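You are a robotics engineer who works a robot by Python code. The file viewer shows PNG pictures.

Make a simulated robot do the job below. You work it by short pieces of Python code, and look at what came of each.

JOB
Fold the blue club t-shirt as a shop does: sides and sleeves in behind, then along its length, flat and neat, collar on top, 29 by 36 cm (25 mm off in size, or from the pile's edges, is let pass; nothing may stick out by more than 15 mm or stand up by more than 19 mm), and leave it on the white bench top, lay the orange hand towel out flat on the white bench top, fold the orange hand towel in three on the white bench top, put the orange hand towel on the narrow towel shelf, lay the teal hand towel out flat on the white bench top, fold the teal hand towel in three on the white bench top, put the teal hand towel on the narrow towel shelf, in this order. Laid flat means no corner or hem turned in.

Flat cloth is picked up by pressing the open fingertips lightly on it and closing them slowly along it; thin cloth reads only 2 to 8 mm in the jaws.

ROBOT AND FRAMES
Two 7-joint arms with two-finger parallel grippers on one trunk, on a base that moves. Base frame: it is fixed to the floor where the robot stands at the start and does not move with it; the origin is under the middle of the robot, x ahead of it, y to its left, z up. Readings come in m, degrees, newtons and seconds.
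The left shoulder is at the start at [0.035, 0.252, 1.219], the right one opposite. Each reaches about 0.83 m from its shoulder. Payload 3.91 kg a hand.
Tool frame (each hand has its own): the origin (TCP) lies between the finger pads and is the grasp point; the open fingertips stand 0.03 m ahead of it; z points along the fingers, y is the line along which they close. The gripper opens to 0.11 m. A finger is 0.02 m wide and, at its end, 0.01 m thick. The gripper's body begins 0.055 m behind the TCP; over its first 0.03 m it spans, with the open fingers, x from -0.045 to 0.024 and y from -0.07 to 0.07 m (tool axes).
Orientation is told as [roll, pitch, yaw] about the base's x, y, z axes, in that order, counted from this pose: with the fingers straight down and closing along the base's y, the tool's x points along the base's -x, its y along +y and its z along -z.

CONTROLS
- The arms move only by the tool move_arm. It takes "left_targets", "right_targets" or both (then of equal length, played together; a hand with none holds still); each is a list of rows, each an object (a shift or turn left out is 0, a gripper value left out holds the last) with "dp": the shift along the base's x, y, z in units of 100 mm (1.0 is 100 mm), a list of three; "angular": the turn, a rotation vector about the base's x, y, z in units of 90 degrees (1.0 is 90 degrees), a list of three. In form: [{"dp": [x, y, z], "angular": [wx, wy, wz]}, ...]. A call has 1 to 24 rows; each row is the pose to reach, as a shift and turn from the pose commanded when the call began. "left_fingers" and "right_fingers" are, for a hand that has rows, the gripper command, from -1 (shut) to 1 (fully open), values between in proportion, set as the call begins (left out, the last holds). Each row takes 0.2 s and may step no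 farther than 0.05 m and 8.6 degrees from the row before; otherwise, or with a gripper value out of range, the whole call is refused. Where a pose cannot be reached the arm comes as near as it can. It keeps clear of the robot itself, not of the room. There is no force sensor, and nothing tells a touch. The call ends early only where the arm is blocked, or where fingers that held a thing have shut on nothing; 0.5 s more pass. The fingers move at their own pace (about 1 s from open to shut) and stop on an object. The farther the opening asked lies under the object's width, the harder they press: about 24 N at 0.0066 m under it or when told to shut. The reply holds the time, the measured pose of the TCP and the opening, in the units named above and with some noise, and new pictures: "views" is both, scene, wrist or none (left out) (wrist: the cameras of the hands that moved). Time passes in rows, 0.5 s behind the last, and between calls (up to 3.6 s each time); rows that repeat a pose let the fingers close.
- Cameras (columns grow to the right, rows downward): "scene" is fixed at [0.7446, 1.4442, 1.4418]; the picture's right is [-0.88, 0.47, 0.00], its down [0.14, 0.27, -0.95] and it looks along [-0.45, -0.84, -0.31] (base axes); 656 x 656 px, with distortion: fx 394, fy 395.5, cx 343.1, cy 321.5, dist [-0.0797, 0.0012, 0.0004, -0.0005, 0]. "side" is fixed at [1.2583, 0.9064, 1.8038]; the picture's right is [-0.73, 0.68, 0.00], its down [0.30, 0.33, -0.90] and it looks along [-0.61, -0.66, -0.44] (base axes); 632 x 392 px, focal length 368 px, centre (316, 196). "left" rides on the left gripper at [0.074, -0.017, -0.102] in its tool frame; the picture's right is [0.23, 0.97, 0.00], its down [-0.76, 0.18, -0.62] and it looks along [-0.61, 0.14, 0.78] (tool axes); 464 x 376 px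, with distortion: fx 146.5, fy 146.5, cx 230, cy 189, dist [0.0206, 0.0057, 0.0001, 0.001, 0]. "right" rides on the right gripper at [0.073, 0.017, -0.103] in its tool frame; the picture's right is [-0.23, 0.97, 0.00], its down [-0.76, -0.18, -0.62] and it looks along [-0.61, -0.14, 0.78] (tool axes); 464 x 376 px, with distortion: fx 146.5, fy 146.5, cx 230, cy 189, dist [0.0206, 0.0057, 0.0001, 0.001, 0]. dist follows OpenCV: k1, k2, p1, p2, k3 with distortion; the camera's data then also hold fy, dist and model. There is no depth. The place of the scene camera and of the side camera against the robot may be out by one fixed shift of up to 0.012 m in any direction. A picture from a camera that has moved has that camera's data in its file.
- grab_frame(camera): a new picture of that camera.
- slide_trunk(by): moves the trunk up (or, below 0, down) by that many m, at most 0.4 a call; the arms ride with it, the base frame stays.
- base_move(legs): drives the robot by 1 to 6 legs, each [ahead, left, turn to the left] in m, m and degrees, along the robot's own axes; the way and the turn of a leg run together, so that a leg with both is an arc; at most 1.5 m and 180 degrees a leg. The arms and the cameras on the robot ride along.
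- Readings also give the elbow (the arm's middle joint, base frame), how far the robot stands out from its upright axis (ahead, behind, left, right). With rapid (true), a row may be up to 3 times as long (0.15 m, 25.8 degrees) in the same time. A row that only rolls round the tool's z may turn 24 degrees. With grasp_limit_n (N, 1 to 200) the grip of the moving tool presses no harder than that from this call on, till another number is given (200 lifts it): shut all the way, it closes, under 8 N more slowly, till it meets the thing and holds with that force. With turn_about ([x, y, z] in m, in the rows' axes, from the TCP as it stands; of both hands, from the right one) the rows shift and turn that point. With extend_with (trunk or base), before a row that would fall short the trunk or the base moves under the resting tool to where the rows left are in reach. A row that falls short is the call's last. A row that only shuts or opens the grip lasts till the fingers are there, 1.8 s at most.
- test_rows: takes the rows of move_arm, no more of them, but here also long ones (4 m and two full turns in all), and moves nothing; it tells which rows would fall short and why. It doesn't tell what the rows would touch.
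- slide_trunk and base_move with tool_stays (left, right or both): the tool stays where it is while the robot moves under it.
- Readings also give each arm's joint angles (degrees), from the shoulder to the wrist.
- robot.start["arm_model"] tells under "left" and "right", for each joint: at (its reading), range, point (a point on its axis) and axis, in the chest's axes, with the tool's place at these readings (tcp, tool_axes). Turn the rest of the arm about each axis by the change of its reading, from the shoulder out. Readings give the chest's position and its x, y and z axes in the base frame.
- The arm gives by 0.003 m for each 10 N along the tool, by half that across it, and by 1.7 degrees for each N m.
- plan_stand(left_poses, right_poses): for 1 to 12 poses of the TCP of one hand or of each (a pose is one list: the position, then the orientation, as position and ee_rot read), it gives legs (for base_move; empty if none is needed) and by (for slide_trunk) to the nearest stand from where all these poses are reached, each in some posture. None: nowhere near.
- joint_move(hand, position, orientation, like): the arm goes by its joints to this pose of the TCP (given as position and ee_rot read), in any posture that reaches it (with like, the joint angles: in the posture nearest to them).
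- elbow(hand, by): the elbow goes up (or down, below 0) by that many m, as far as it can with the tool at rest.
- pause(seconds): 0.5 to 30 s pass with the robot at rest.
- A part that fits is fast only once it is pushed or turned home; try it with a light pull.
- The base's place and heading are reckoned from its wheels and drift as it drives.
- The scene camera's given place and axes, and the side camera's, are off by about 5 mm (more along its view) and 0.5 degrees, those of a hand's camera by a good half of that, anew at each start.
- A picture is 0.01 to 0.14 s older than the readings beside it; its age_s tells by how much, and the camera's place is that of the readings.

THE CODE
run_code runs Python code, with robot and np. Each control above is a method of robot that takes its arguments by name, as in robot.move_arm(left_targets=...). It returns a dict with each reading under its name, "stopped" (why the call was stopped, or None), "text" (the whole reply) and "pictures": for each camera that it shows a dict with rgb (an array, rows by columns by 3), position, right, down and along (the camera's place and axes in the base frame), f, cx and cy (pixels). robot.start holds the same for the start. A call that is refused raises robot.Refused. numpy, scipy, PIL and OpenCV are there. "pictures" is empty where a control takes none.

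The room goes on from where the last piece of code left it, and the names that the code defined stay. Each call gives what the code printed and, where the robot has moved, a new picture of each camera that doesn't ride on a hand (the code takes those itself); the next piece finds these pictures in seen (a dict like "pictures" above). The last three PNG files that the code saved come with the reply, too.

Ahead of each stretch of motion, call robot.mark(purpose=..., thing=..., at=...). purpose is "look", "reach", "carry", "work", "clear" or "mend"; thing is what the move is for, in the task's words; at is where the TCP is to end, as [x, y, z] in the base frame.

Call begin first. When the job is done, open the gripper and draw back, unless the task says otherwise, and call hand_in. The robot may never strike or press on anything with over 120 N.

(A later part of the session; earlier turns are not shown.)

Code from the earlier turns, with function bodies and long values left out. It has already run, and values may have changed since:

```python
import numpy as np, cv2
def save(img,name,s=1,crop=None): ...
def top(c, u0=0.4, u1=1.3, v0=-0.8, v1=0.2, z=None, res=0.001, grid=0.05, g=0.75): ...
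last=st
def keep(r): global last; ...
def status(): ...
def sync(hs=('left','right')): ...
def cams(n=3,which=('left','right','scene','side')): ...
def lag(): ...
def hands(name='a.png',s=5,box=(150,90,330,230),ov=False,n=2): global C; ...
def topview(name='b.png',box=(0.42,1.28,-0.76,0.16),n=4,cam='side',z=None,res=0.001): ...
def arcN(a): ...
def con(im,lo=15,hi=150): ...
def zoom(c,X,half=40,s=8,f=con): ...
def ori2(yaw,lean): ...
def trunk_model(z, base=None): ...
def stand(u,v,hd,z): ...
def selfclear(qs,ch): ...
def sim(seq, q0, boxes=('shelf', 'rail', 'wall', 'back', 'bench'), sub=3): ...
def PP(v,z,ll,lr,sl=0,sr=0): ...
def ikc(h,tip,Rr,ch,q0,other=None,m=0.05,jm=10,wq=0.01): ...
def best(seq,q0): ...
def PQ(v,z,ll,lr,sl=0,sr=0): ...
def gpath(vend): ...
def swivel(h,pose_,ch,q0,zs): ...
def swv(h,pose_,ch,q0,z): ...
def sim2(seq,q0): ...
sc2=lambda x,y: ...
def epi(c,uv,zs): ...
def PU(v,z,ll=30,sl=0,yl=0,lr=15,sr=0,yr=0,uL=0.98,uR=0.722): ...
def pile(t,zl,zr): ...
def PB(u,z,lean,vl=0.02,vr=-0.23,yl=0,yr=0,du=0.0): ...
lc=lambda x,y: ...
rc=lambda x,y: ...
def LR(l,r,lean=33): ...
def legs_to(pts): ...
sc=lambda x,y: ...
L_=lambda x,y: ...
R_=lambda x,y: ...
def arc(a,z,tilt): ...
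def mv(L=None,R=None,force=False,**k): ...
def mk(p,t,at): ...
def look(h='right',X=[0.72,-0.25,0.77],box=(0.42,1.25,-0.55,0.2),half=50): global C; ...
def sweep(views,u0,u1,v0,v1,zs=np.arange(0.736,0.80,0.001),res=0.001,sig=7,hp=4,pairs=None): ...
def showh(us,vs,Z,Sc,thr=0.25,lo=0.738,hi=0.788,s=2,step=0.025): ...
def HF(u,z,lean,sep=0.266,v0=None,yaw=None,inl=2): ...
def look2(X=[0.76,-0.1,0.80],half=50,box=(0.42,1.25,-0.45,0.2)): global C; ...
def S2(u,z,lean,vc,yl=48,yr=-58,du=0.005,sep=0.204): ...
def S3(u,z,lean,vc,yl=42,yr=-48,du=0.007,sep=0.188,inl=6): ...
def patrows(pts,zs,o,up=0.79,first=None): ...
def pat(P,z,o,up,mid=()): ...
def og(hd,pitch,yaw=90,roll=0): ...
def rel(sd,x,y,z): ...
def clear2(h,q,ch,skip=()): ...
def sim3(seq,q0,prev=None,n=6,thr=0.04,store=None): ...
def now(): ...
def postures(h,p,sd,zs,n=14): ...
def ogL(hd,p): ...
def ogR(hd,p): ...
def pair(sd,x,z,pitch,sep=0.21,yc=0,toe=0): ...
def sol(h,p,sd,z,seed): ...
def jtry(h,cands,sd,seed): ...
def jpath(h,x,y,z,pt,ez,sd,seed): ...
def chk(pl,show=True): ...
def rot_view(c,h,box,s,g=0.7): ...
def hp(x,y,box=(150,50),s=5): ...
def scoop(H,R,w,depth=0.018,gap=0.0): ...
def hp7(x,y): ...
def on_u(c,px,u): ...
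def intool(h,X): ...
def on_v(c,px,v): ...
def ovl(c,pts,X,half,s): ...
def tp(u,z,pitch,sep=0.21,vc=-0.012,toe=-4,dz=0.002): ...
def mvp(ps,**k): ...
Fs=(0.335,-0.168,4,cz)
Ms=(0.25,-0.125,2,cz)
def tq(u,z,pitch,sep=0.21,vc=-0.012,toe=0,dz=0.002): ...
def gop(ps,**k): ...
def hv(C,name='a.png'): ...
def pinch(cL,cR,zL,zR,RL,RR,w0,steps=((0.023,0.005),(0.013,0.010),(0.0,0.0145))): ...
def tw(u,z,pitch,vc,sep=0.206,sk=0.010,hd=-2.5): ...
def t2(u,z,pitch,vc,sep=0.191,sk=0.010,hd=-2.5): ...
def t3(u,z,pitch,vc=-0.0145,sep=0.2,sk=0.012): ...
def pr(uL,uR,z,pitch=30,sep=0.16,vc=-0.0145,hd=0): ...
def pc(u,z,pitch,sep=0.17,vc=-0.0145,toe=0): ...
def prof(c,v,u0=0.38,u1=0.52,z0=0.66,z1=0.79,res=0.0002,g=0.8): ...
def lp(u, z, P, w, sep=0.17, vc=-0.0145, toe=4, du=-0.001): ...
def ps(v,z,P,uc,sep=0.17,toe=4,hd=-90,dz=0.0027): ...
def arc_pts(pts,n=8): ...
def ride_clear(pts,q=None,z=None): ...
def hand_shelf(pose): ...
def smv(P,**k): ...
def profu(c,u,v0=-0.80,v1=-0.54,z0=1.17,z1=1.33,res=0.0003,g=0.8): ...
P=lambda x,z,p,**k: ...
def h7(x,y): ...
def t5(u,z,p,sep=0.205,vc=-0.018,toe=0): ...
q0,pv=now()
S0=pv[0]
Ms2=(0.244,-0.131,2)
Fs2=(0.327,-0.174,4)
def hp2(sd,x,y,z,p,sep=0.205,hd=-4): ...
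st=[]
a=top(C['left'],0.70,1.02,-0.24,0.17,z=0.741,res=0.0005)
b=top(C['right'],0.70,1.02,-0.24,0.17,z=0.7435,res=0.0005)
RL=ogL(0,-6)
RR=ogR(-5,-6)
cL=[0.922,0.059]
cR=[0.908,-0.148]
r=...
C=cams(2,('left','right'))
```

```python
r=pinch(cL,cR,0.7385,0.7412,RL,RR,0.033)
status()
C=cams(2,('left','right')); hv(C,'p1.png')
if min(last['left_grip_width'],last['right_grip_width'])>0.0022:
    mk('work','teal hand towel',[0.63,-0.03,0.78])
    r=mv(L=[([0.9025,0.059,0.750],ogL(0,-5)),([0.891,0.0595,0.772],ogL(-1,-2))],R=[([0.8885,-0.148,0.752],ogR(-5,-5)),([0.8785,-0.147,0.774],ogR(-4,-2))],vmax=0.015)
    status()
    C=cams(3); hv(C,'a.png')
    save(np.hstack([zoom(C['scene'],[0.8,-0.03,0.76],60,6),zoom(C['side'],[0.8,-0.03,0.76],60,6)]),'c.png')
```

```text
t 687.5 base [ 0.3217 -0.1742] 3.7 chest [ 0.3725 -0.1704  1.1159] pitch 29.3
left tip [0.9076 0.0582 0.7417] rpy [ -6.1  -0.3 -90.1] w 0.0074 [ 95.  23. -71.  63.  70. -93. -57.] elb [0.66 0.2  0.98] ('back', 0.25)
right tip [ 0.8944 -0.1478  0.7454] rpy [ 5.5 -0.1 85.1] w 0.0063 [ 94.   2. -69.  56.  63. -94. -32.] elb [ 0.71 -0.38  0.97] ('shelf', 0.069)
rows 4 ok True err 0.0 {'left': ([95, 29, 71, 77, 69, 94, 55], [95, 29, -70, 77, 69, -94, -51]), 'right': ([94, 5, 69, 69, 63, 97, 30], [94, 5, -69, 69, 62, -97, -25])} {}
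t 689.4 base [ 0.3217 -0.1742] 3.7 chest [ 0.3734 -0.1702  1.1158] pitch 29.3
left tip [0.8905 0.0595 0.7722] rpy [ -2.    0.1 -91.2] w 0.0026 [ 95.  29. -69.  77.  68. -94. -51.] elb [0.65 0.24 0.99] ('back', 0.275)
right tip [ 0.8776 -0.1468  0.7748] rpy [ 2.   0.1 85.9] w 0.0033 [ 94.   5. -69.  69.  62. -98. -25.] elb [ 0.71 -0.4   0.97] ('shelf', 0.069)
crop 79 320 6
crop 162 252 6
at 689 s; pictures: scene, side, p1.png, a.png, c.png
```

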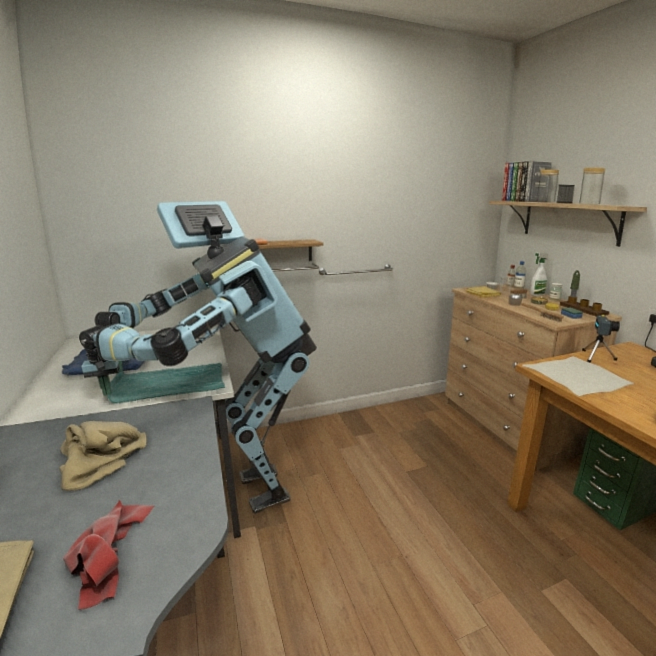

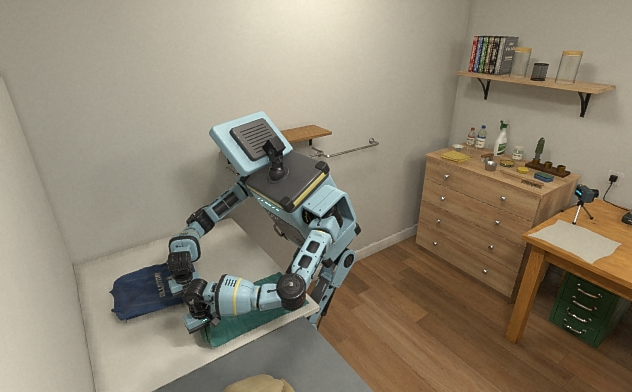

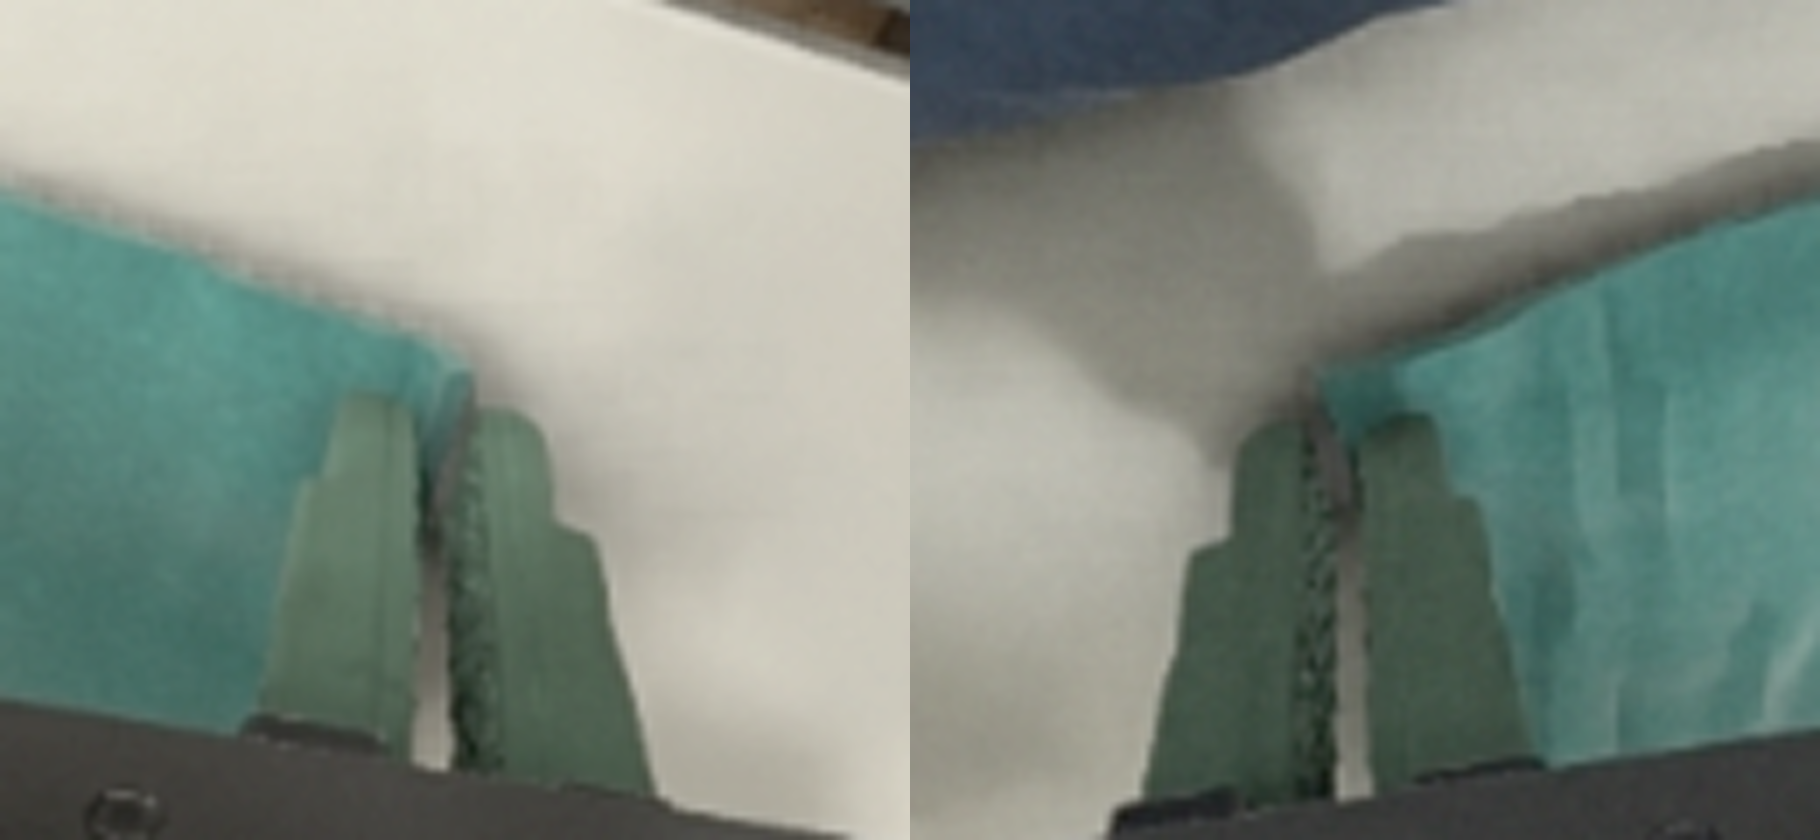

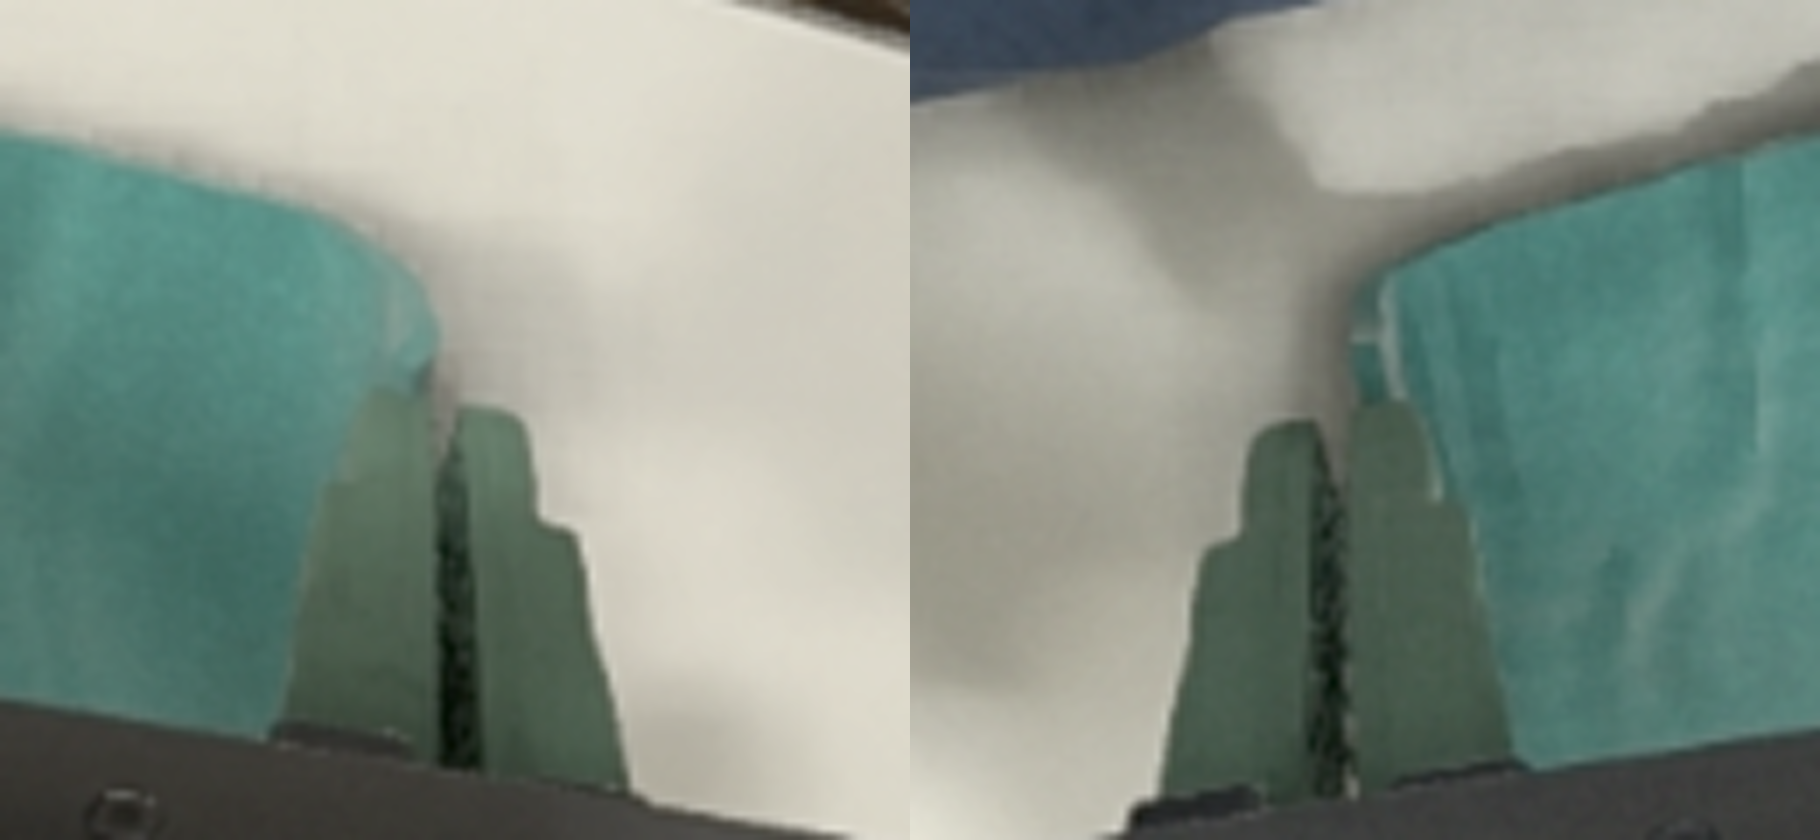

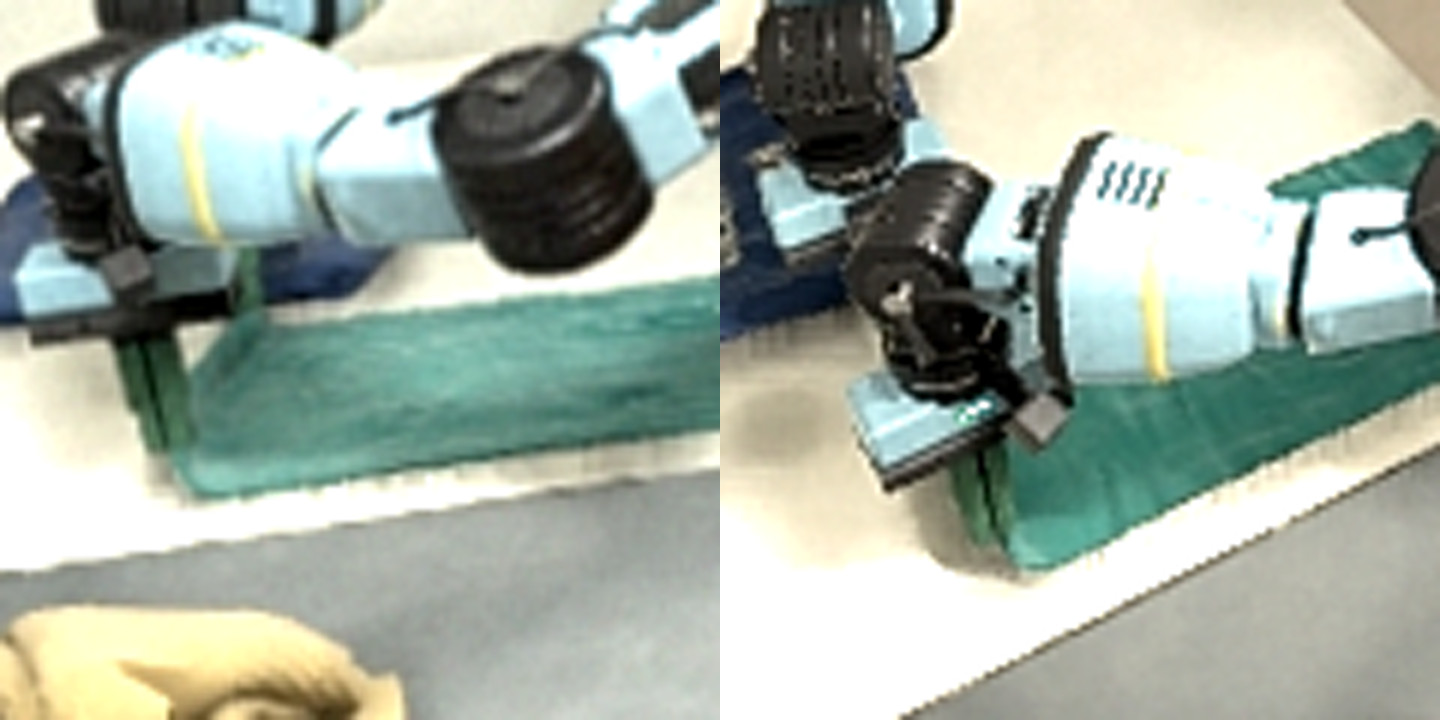

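```python
q0,pv=now(); S0=pv[0]; z_=S0[3]
def t6(u,z,p,vc,sep=0.206,sk=0.011,hd=-2.5): return tw(u,z,p,vc,sep,sk,hd)
B=(0.152,-0.045,0,z_); B2=(0.035,-0.035,0,z_); B3=(-0.03,-0.035,0,z_)
_=sim3([(S0,)+t6(0.855,0.80,5,-0.042),(S0,)+t6(0.785,0.835,15,-0.039),(Ms2+(z_,),)+t6(0.785,0.835,15,-0.039),(B,)+t6(0.785,0.835,15,-0.039),(B,)+t6(0.645,0.757,42,-0.032),(B,)+t6(0.62,0.778,40,-0.032),
  (B,)+t6(0.772,0.741,-9,-0.037,0.19),(B,)+t6(0.69,0.85,20,-0.034,0.19),(B2,None,None),(B2,)+t6(0.50,0.764,53,-0.025,0.19),(B2,)+t6(0.468,0.785,50,-0.025,0.19),(B2,)+t6(0.55,0.752,30,-0.025,0.16),(B3,None,None),
  (B3,)+pc(0.41,0.767,70,vc=-0.025,toe=5),(B3,)+pc(0.46,0.735,88,vc=-0.025,toe=4)],q0,pv)
```

```text
(0.322, -0.174, 3.7, 1.116) [0.86 0.06 0.8 ] [ 0.85 -0.14  0.8 ]  {}
       l [ 93  37 -68  95  66 -94 -44] j6 93-94 j4<94 [0.62 0.27 0.99] r [  93    9  -70   84   58 -100  -16] j6 97-100 j4<84 [ 0.71 -0.43  0.97]
(0.322, -0.174, 3.7, 1.116) [0.79 0.06 0.84] [ 0.78 -0.14  0.84]  {}
       l [ 89  48 -66 121  61 -93 -30] j6 93-93 j4<121 [0.57 0.33 1.  ] r [  92   11  -73  107   52 -108    0] j6 101-108 j4<107 [ 0.71 -0.44  0.97]
(0.244, -0.131, 2.0, 1.116) [0.79 0.06 0.84] [ 0.78 -0.14  0.84]  {}
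       l [ 93  38 -67 105  60 -93 -35] j6 92-93 j4<118 [0.55 0.31 1.  ] r [  95   15  -71   96   53 -101  -14] j6 100-106 j4<105 [ 0.63 -0.43  0.99]
(0.152, -0.045, 0.0, 1.116) [0.79 0.06 0.84] [ 0.78 -0.14  0.84]  {}
       l [ 99  20 -69  78  57 -89 -41] j6 89-92 j4<100 [0.53 0.29 1.01] r [ 99  18 -69  79  56 -92 -33] j6 92-99 j4<94 [ 0.53 -0.38  1.01]
(0.152, -0.045, 0.0, 1.116) [0.65 0.07 0.76] [ 0.64 -0.14  0.76]  {}
       l [ 78  36 -82 122  12 -85  -9] j6 85-87 j4<121 [0.44 0.38 0.92] r [ 80  30 -85 121  12 -93  -2] j6 90-93 j4<120 [ 0.46 -0.44  0.92]
(0.152, -0.045, 0.0, 1.116) [0.63 0.07 0.78] [ 0.61 -0.14  0.78]  {}
       l [ 79  37 -81 128  16 -91  -9] j6 86-91 j4<127 [0.44 0.38 0.93] r [ 81  30 -84 126  15 -99  -1] j6 94-99 j4<126 [ 0.46 -0.44  0.92]
(0.152, -0.045, 0.0, 1.116) [0.78 0.06 0.74] [ 0.77 -0.13  0.74]  {}
       l [ 98   1 -67  34  65 -93 -63] j6 88-92 j4<119 [0.54 0.19 1.  ] r [ 97   2 -66  40  64 -94 -53] j6 92-95 j4<118 [ 0.53 -0.28  0.99]
(0.152, -0.045, 0.0, 1.116) [0.7  0.06 0.85] [ 0.68 -0.13  0.85]  {}
       l [ 92  28 -65 107  51 -99 -25] j6 94-98 j4<107 [0.5  0.34 0.98] r [  92   24  -66  107   49 -103  -18] j6 95-102 j4<107 [ 0.51 -0.4   0.97]
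(0.035, -0.035, 0.0, 1.116) [0.58 0.07 0.85] [ 0.57 -0.12  0.85]  {}
       l [ 92  28 -65 107  51 -99 -25] j6 98-98 j4<107 [0.38 0.35 0.98] r [  92   24  -66  107   49 -103  -18] j6 102-102 j4<107 [ 0.39 -0.39  0.97]
(0.035, -0.035, 0.0, 1.116) [0.51 0.07 0.76] [ 0.49 -0.12  0.77]  {}
       l [ 72  35 -86 127  -7 -89  -5] j6 89-96 j4<127 [0.3  0.39 0.9 ] r [ 77  29 -92 125  -6 -99   3] j6 98-101 j4<125 [ 0.33 -0.42  0.9 ]
(0.035, -0.035, 0.0, 1.116) [0.47 0.07 0.78] [ 0.46 -0.12  0.79]  {}
       l [ 73  35 -85 134  -3 -97  -6] j6 90-96 j4<134 [0.3  0.38 0.9 ] r [  77   28  -91  132   -2 -106    2] j6 99-105 j4<132 [ 0.33 -0.42  0.9 ]
(0.035, -0.035, 0.0, 1.116) [0.56 0.06 0.75] [ 0.54 -0.11  0.75]  {}
       l [ 80  29 -74 111  28 -88 -18] j6 87-94 j4<131 [0.35 0.35 0.92] r [ 81  24 -77 111  27 -93 -10] j6 92-103 j4<129 [ 0.36 -0.4   0.92]
(-0.03, -0.035, 0.0, 1.116) [0.49 0.05 0.75] [ 0.48 -0.1   0.75]  {}
       l [ 80  29 -74 111  28 -88 -18] j6 87-87 j4<111 [0.28 0.35 0.92] r [ 81  24 -77 111  27 -93 -10] j6 92-92 j4<110 [ 0.29 -0.4   0.92]
(-0.03, -0.035, 0.0, 1.116) [0.41 0.06 0.77] [ 0.41 -0.11  0.77]  {}
       l [ 65  35 -95 127 -36 -88   1] j6 87-88 j4<127 [0.21 0.39 0.87] r [  72   31 -101  125  -33  -94    4] j6 92-93 j4<125 [ 0.24 -0.43  0.88]
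(-0.03, -0.035, 0.0, 1.116) [0.46 0.06 0.74] [ 0.46 -0.11  0.74]  {}
       l [ 64  30 -98 104 -57 -83  17] j6 82-86 j4<123 [0.21 0.36 0.86] r [  70   26 -105  103  -52  -89   19] j6 88-92 j4<122 [ 0.24 -0.41  0.87]
at 689 s; pictures: none, as the robot has not moved
```

```python
r=mvp([t6(0.857,0.80,5,-0.042),t6(0.825,0.823,10,-0.0405),t6(0.792,0.834,14,-0.039)],vmax=0.03)
status()
if r is not None and not r['stopped'] and min(last['left_grip_width'],last['right_grip_width'])>0.002:
    r=keep(robot.base_move(legs=legs_to([Ms2,B[:3]]),tool_stays='both')); print(r['stopped']); sync(); status()
C=cams(3)
a=top(C['left'],0.42,0.95,-0.22,0.17,z=0.741,res=0.0006)
b=top(C['right'],0.42,0.95,-0.22,0.17,z=0.7435,res=0.0006)
c=top(C['side'],0.42,0.95,-0.22,0.17,z=0.742,res=0.0006)
save(np.hstack([a,b,c]),'a.png')
```

```text
rows 5 ok True err 0.0 {'left': ([94, 47, 69, 119, 67, 94, 47], [90, 47, -66, 119, 62, -94, -31]), 'right': ([94, 11, 72, 106, 60, 108, 21], [93, 11, -72, 106, 53, -108, -1])} {}
t 690.8 base [ 0.3217 -0.1742] 3.7 chest [ 0.3734 -0.1703  1.116 ] pitch 29.3
left tip [0.7966 0.0639 0.8343] rpy [ 13.8   0.  -92.4] w 0.0026 [ 92.  48. -67. 119.  63. -93. -31.] elb [0.58 0.32 1.  ] ('back', 0.399)
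right tip [ 0.7854 -0.1418  0.8362] rpy [-14.    0.1  87.4] w 0.0033 [ 100.   13.  -80.  106.   59. -102.    4.] elb [ 0.72 -0.44  1.  ] ('shelf', 0.069)
None
t 696.1 base [ 0.1525 -0.0468] 0.4 chest [ 0.2045 -0.0479  1.1155] pitch 29.3
left tip [0.798  0.0612 0.8337] rpy [ 14.1   0.2 -92.8] w 0.0026 [101.  18. -69.  75.  58. -89. -42.] elb [0.53 0.28 1.01] ('back', 0.399)
right tip [ 0.7864 -0.1452  0.8365] rpy [-14.1   0.1  87.3] w 0.0033 [105.  20. -77.  78.  62. -88. -31.] elb [ 0.54 -0.38  1.03] ('shelf', 0.17)
at 697 s; pictures: scene, side, a.png
```

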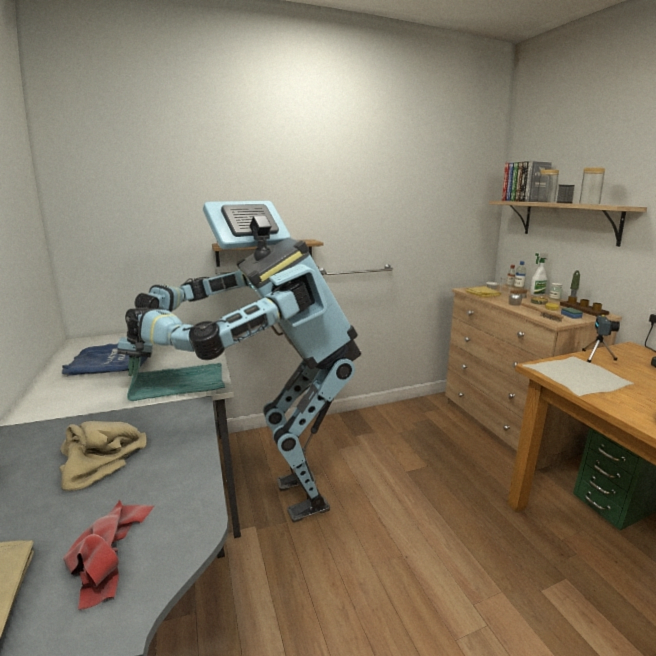

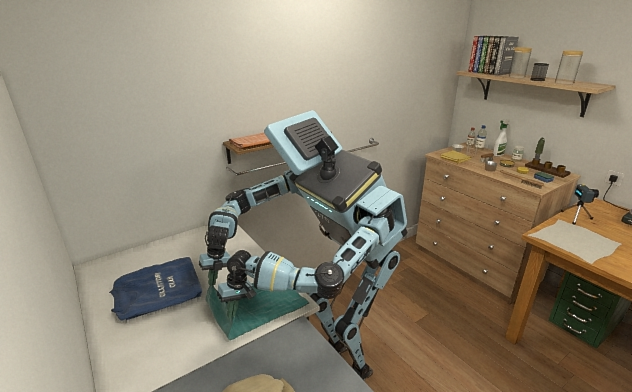

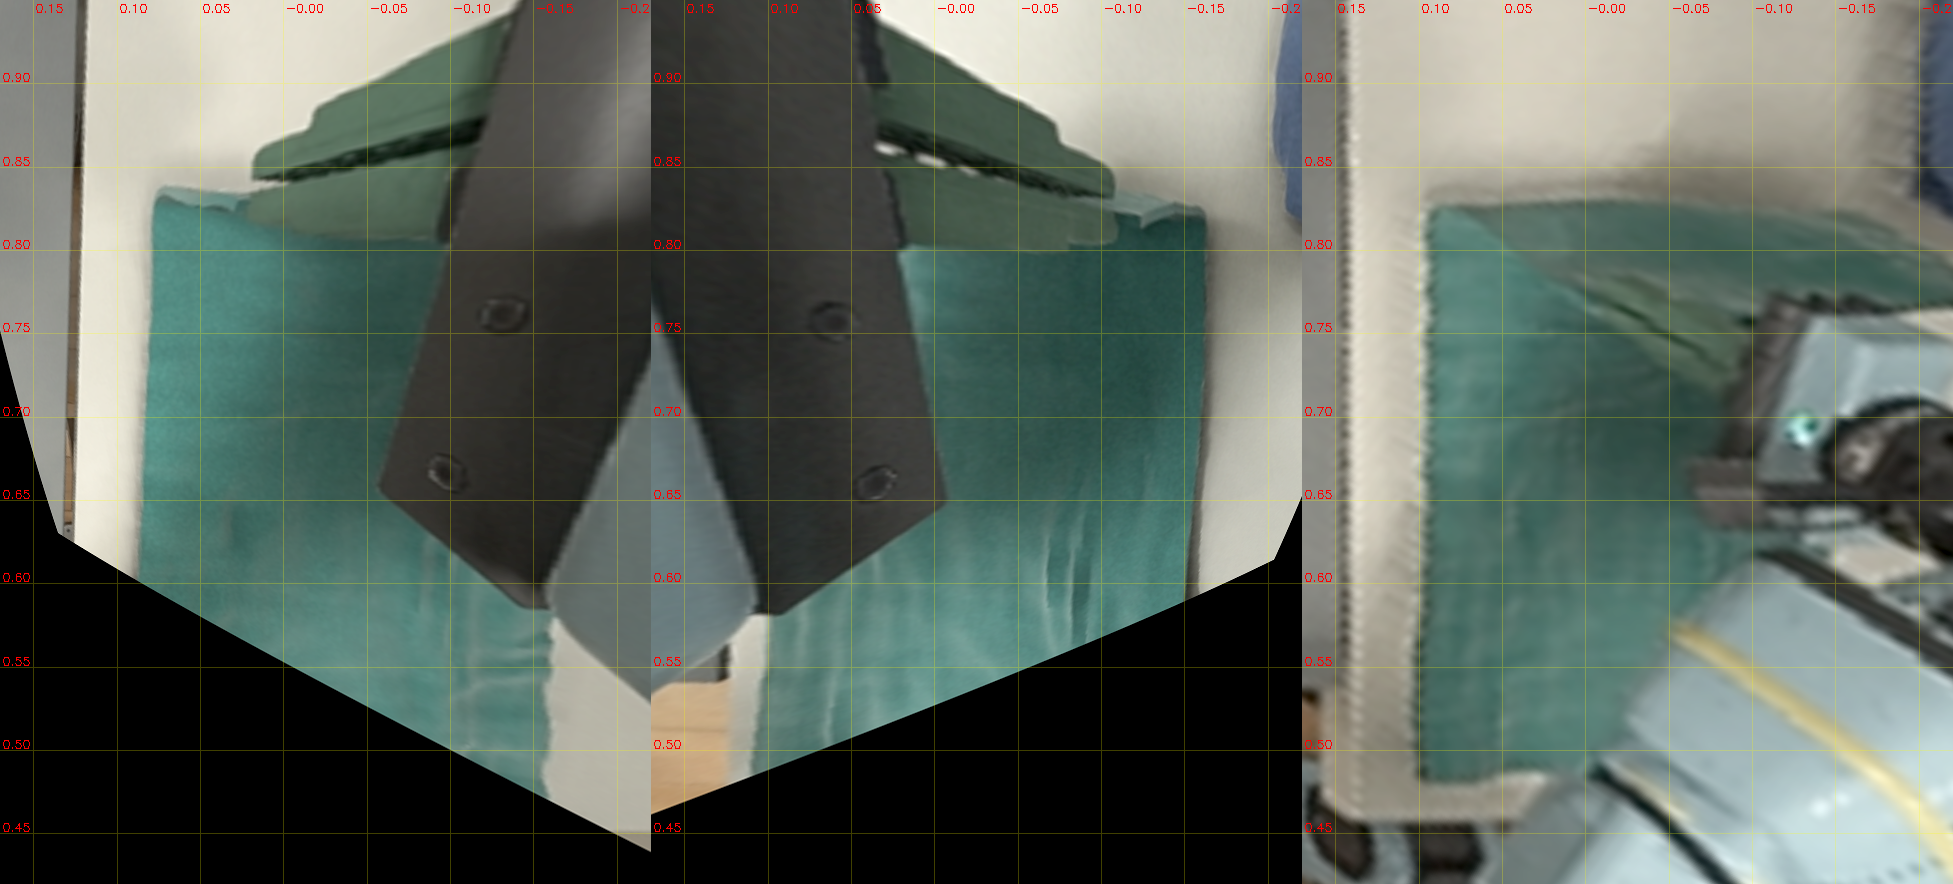

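```python
r=mvp([t6(0.752,0.832,21,-0.040,sk=0.009),t6(0.712,0.818,28,-0.038,sk=0.007),t6(0.664,0.782,38,-0.036,sk=0.004,hd=-1.5),t6(0.642,0.758,42,-0.035,sk=0.003,hd=-1.5)],vmax=0.025)
status()
C=cams(3)
a=top(C['left'],0.42,0.90,-0.22,0.17,z=0.744,res=0.0006)
b=top(C['right'],0.42,0.90,-0.22,0.17,z=0.746,res=0.0006)
c=top(C['side'],0.42,0.90,-0.22,0.17,z=0.745,res=0.0006)
save(np.hstack([a,b,c]),'a.png')
save(np.hstack([rot_view(C[h],h,(110,60,350,220),3.8) for h in('left','right')]),'b.png')
```

```text
rows 10 ok True err 0.0 {'left': ([99, 36, 83, 123, 56, 89, 39], [79, 36, -83, 123, 12, -87, -7]), 'right': ([104, 31, 94, 122, 60, 91, 28], [89, 31, -94, 122, 16, -91, 5])} {'lbenchH': 0.034, 'rbenchH': 0.036}
t 699.0 base [ 0.1526 -0.047 ] 0.4 chest [ 0.205  -0.0483  1.1148] pitch 29.4
left tip [0.6441 0.0676 0.7583] rpy [ 42.1   0.2 -91.4] w 0.0026 [ 80.  36. -84. 123.  12. -88.  -7.] elb [0.44 0.37 0.92] ('back', 0.607)
right tip [ 0.6401 -0.138   0.7602] rpy [-41.9  -0.1  88.7] w 0.003 [ 89.  31. -94. 122.  16. -91.   5.] elb [ 0.48 -0.44  0.95] ('rail', 0.124)
at 699 s; pictures: scene, side, a.png, b.png
```

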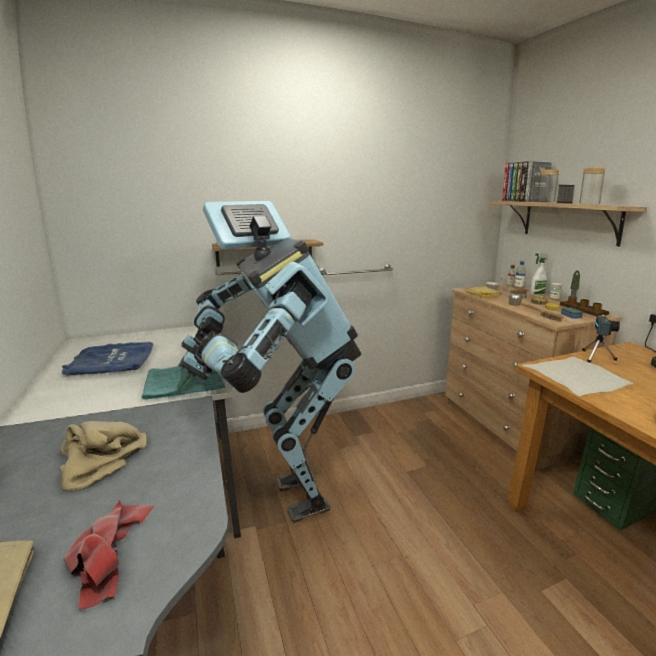

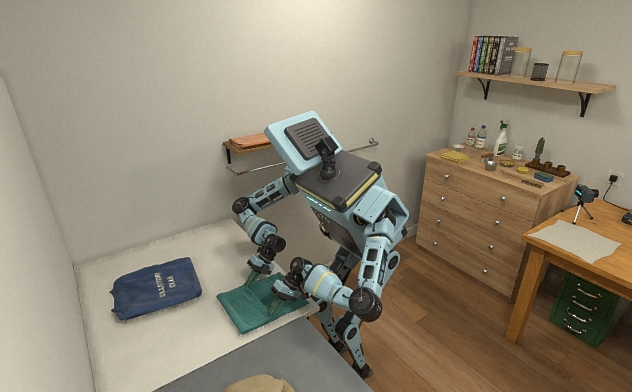

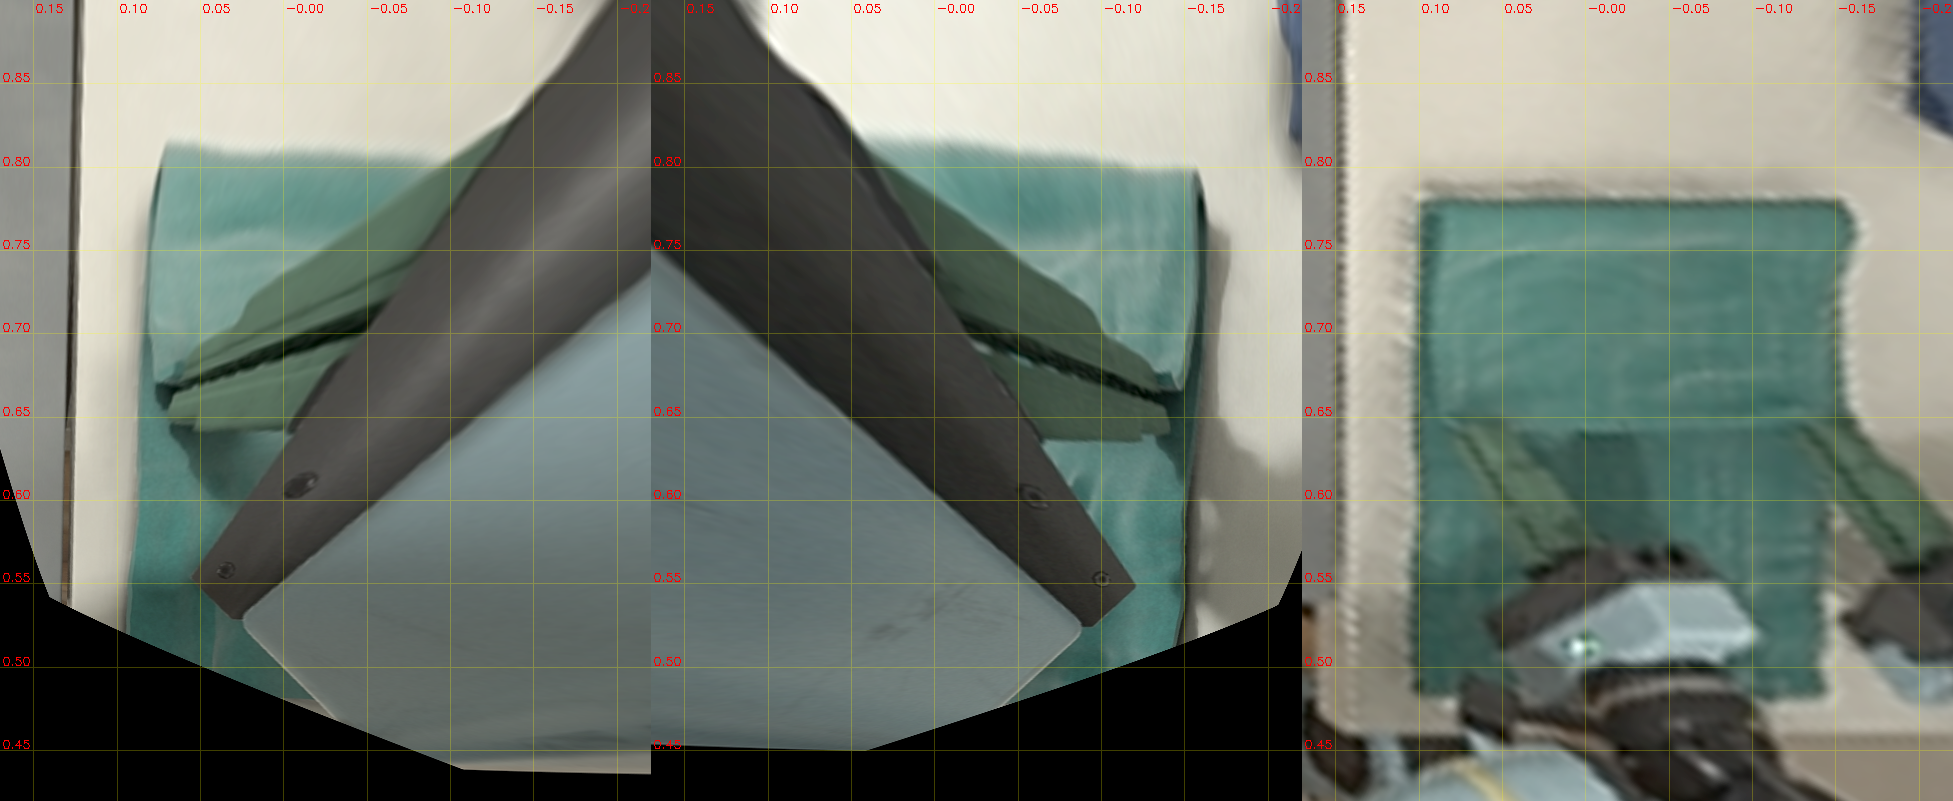

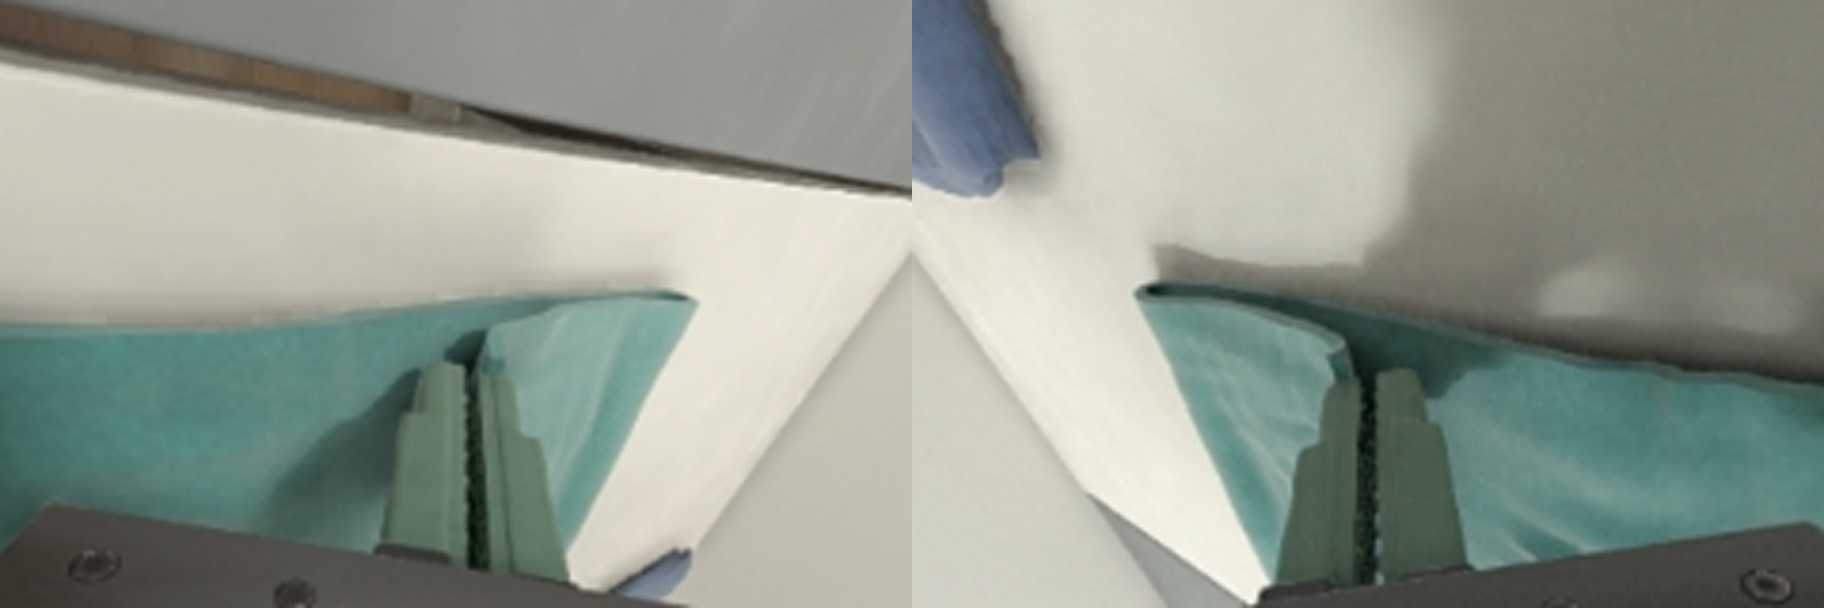

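```python
mk('clear','teal hand towel',[0.60,-0.035,0.80])
k=dict(sk=0.003,hd=-1.5)
r=gop([t6(0.642,0.758,42,-0.035,**k)],wl=0.016,wr=0.016)
r=mvp([t6(0.628,0.762,42,-0.035,**k),t6(0.618,0.778,40,-0.035,**k)],vmax=0.015)
C=cams(2,('left','right')); hv(C,'b.png')
def isteal(c,px): 
    p=c['rgb'][px[1]-1:px[1]+2,px[0]-1:px[0]+2].reshape(-1,3).mean(0); return p
status()
```

```text
rows 1 ok True err 0.0 {'left': ([80, 36, 84, 124, 12, 87, 7], [80, 36, -84, 124, 12, -87, -7]), 'right': ([89, 30, 94, 122, 16, 91, 5], [89, 30, -94, 122, 16, -91, 5])} {'lbenchH': 0.034, 'rbenchH': 0.036}
rows 3 ok True err 0.0 {'left': ([81, 36, 84, 129, 16, 93, 7], [81, 36, -82, 129, 16, -93, -7]), 'right': ([90, 31, 94, 127, 19, 97, 6], [90, 31, -92, 127, 19, -97, 6])} {'lbenchH': 0.036, 'rbenchH': 0.038}
t 700.6 base [ 0.1526 -0.047 ] 0.4 chest [ 0.205  -0.0484  1.1148] pitch 29.4
left tip [0.6197 0.0671 0.7783] rpy [ 39.9   0.1 -91.6] w 0.0155 [ 80.  36. -82. 129.  16. -93.  -7.] elb [0.44 0.38 0.93] ('shelf', 0.61)
right tip [ 0.6162 -0.1386  0.7801] rpy [-39.9  -0.   88.7] w 0.0163 [ 90.  31. -92. 127.  19. -96.   5.] elb [ 0.49 -0.44  0.96] ('rail', 0.122)
at 701 s; pictures: scene, side, b.png
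```

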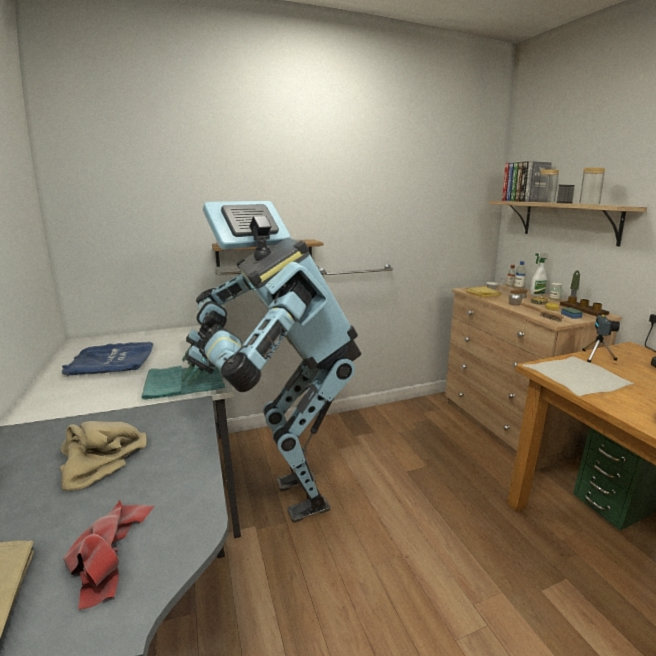

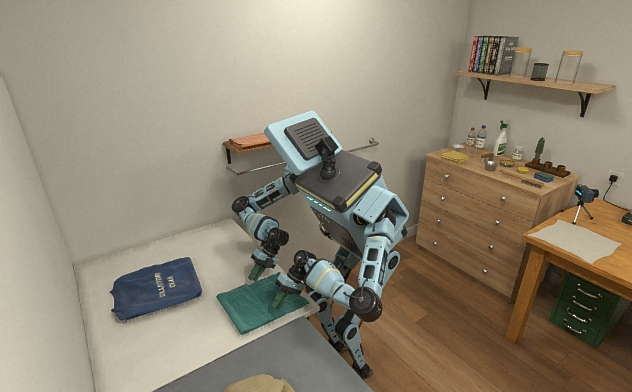

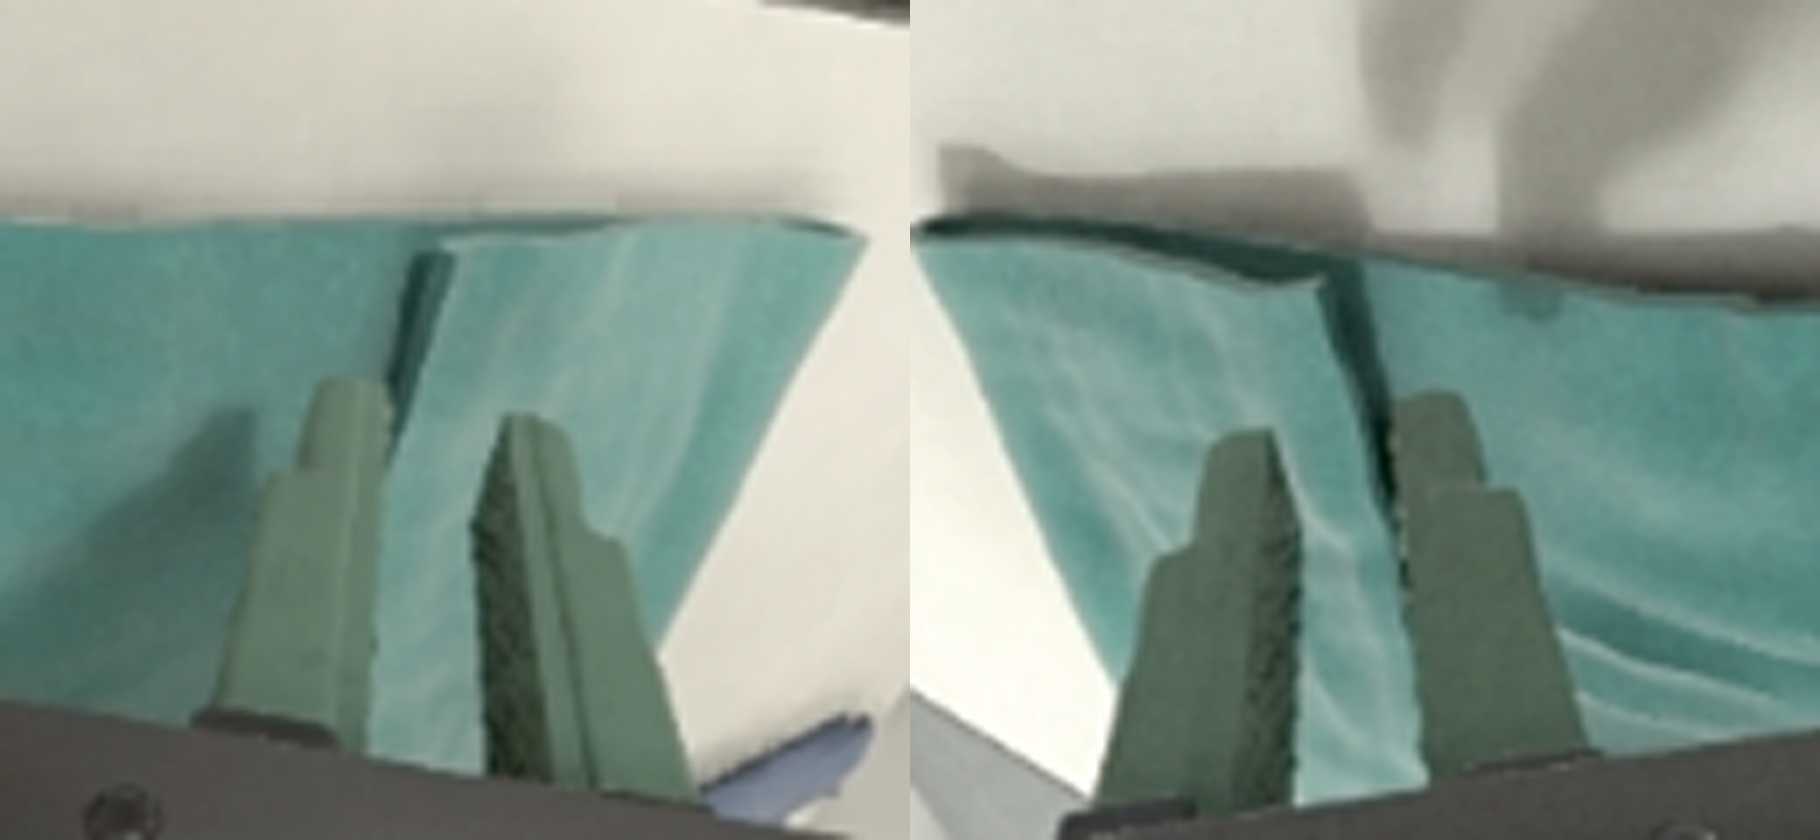

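```python
mk('reach','teal hand towel',[0.773,-0.04,0.772])
r=mvp([t6(0.65,0.795,30,-0.036,sk=0.004),t6(0.72,0.80,8,-0.038,0.198,sk=0.006),t6(0.769,0.78,-9,-0.041,0.192,sk=0.007,hd=-2)],vmax=0.04,wl=0.035,wr=0.035)
status()
C=cams(3)
a=top(C['left'],0.58,0.86,-0.22,0.17,z=0.745,res=0.0005)
b=top(C['right'],0.58,0.86,-0.22,0.17,z=0.7475,res=0.0005)
save(np.hstack([a,b]),'a.png')
```

```text
rows 8 ok True err 0.0 {'left': ([101, 36, 79, 126, 67, 98, 56], [101, 5, -67, 45, 67, -98, -56]), 'right': ([102, 31, 88, 124, 73, 96, 48], [102, 7, -73, 49, 73, -96, -48])} {}
t 702.9 base [ 0.1526 -0.0469] 0.4 chest [ 0.2048 -0.0484  1.1149] pitch 29.4
left tip [0.7725 0.0547 0.7798] rpy [ -9.1   0.  -92.1] w 0.0344 [101.   6. -70.  44.  69. -97. -56.] elb [0.54 0.21 1.01] ('back', 0.381)
right tip [ 0.7653 -0.1374  0.7822] rpy [ 9.   0.1 88. ] w 0.0352 [103.   7. -75.  49.  75. -96. -48.] elb [ 0.55 -0.31  1.02] ('shelf', 0.183)
at 703 s; pictures: scene, side, a.png
```

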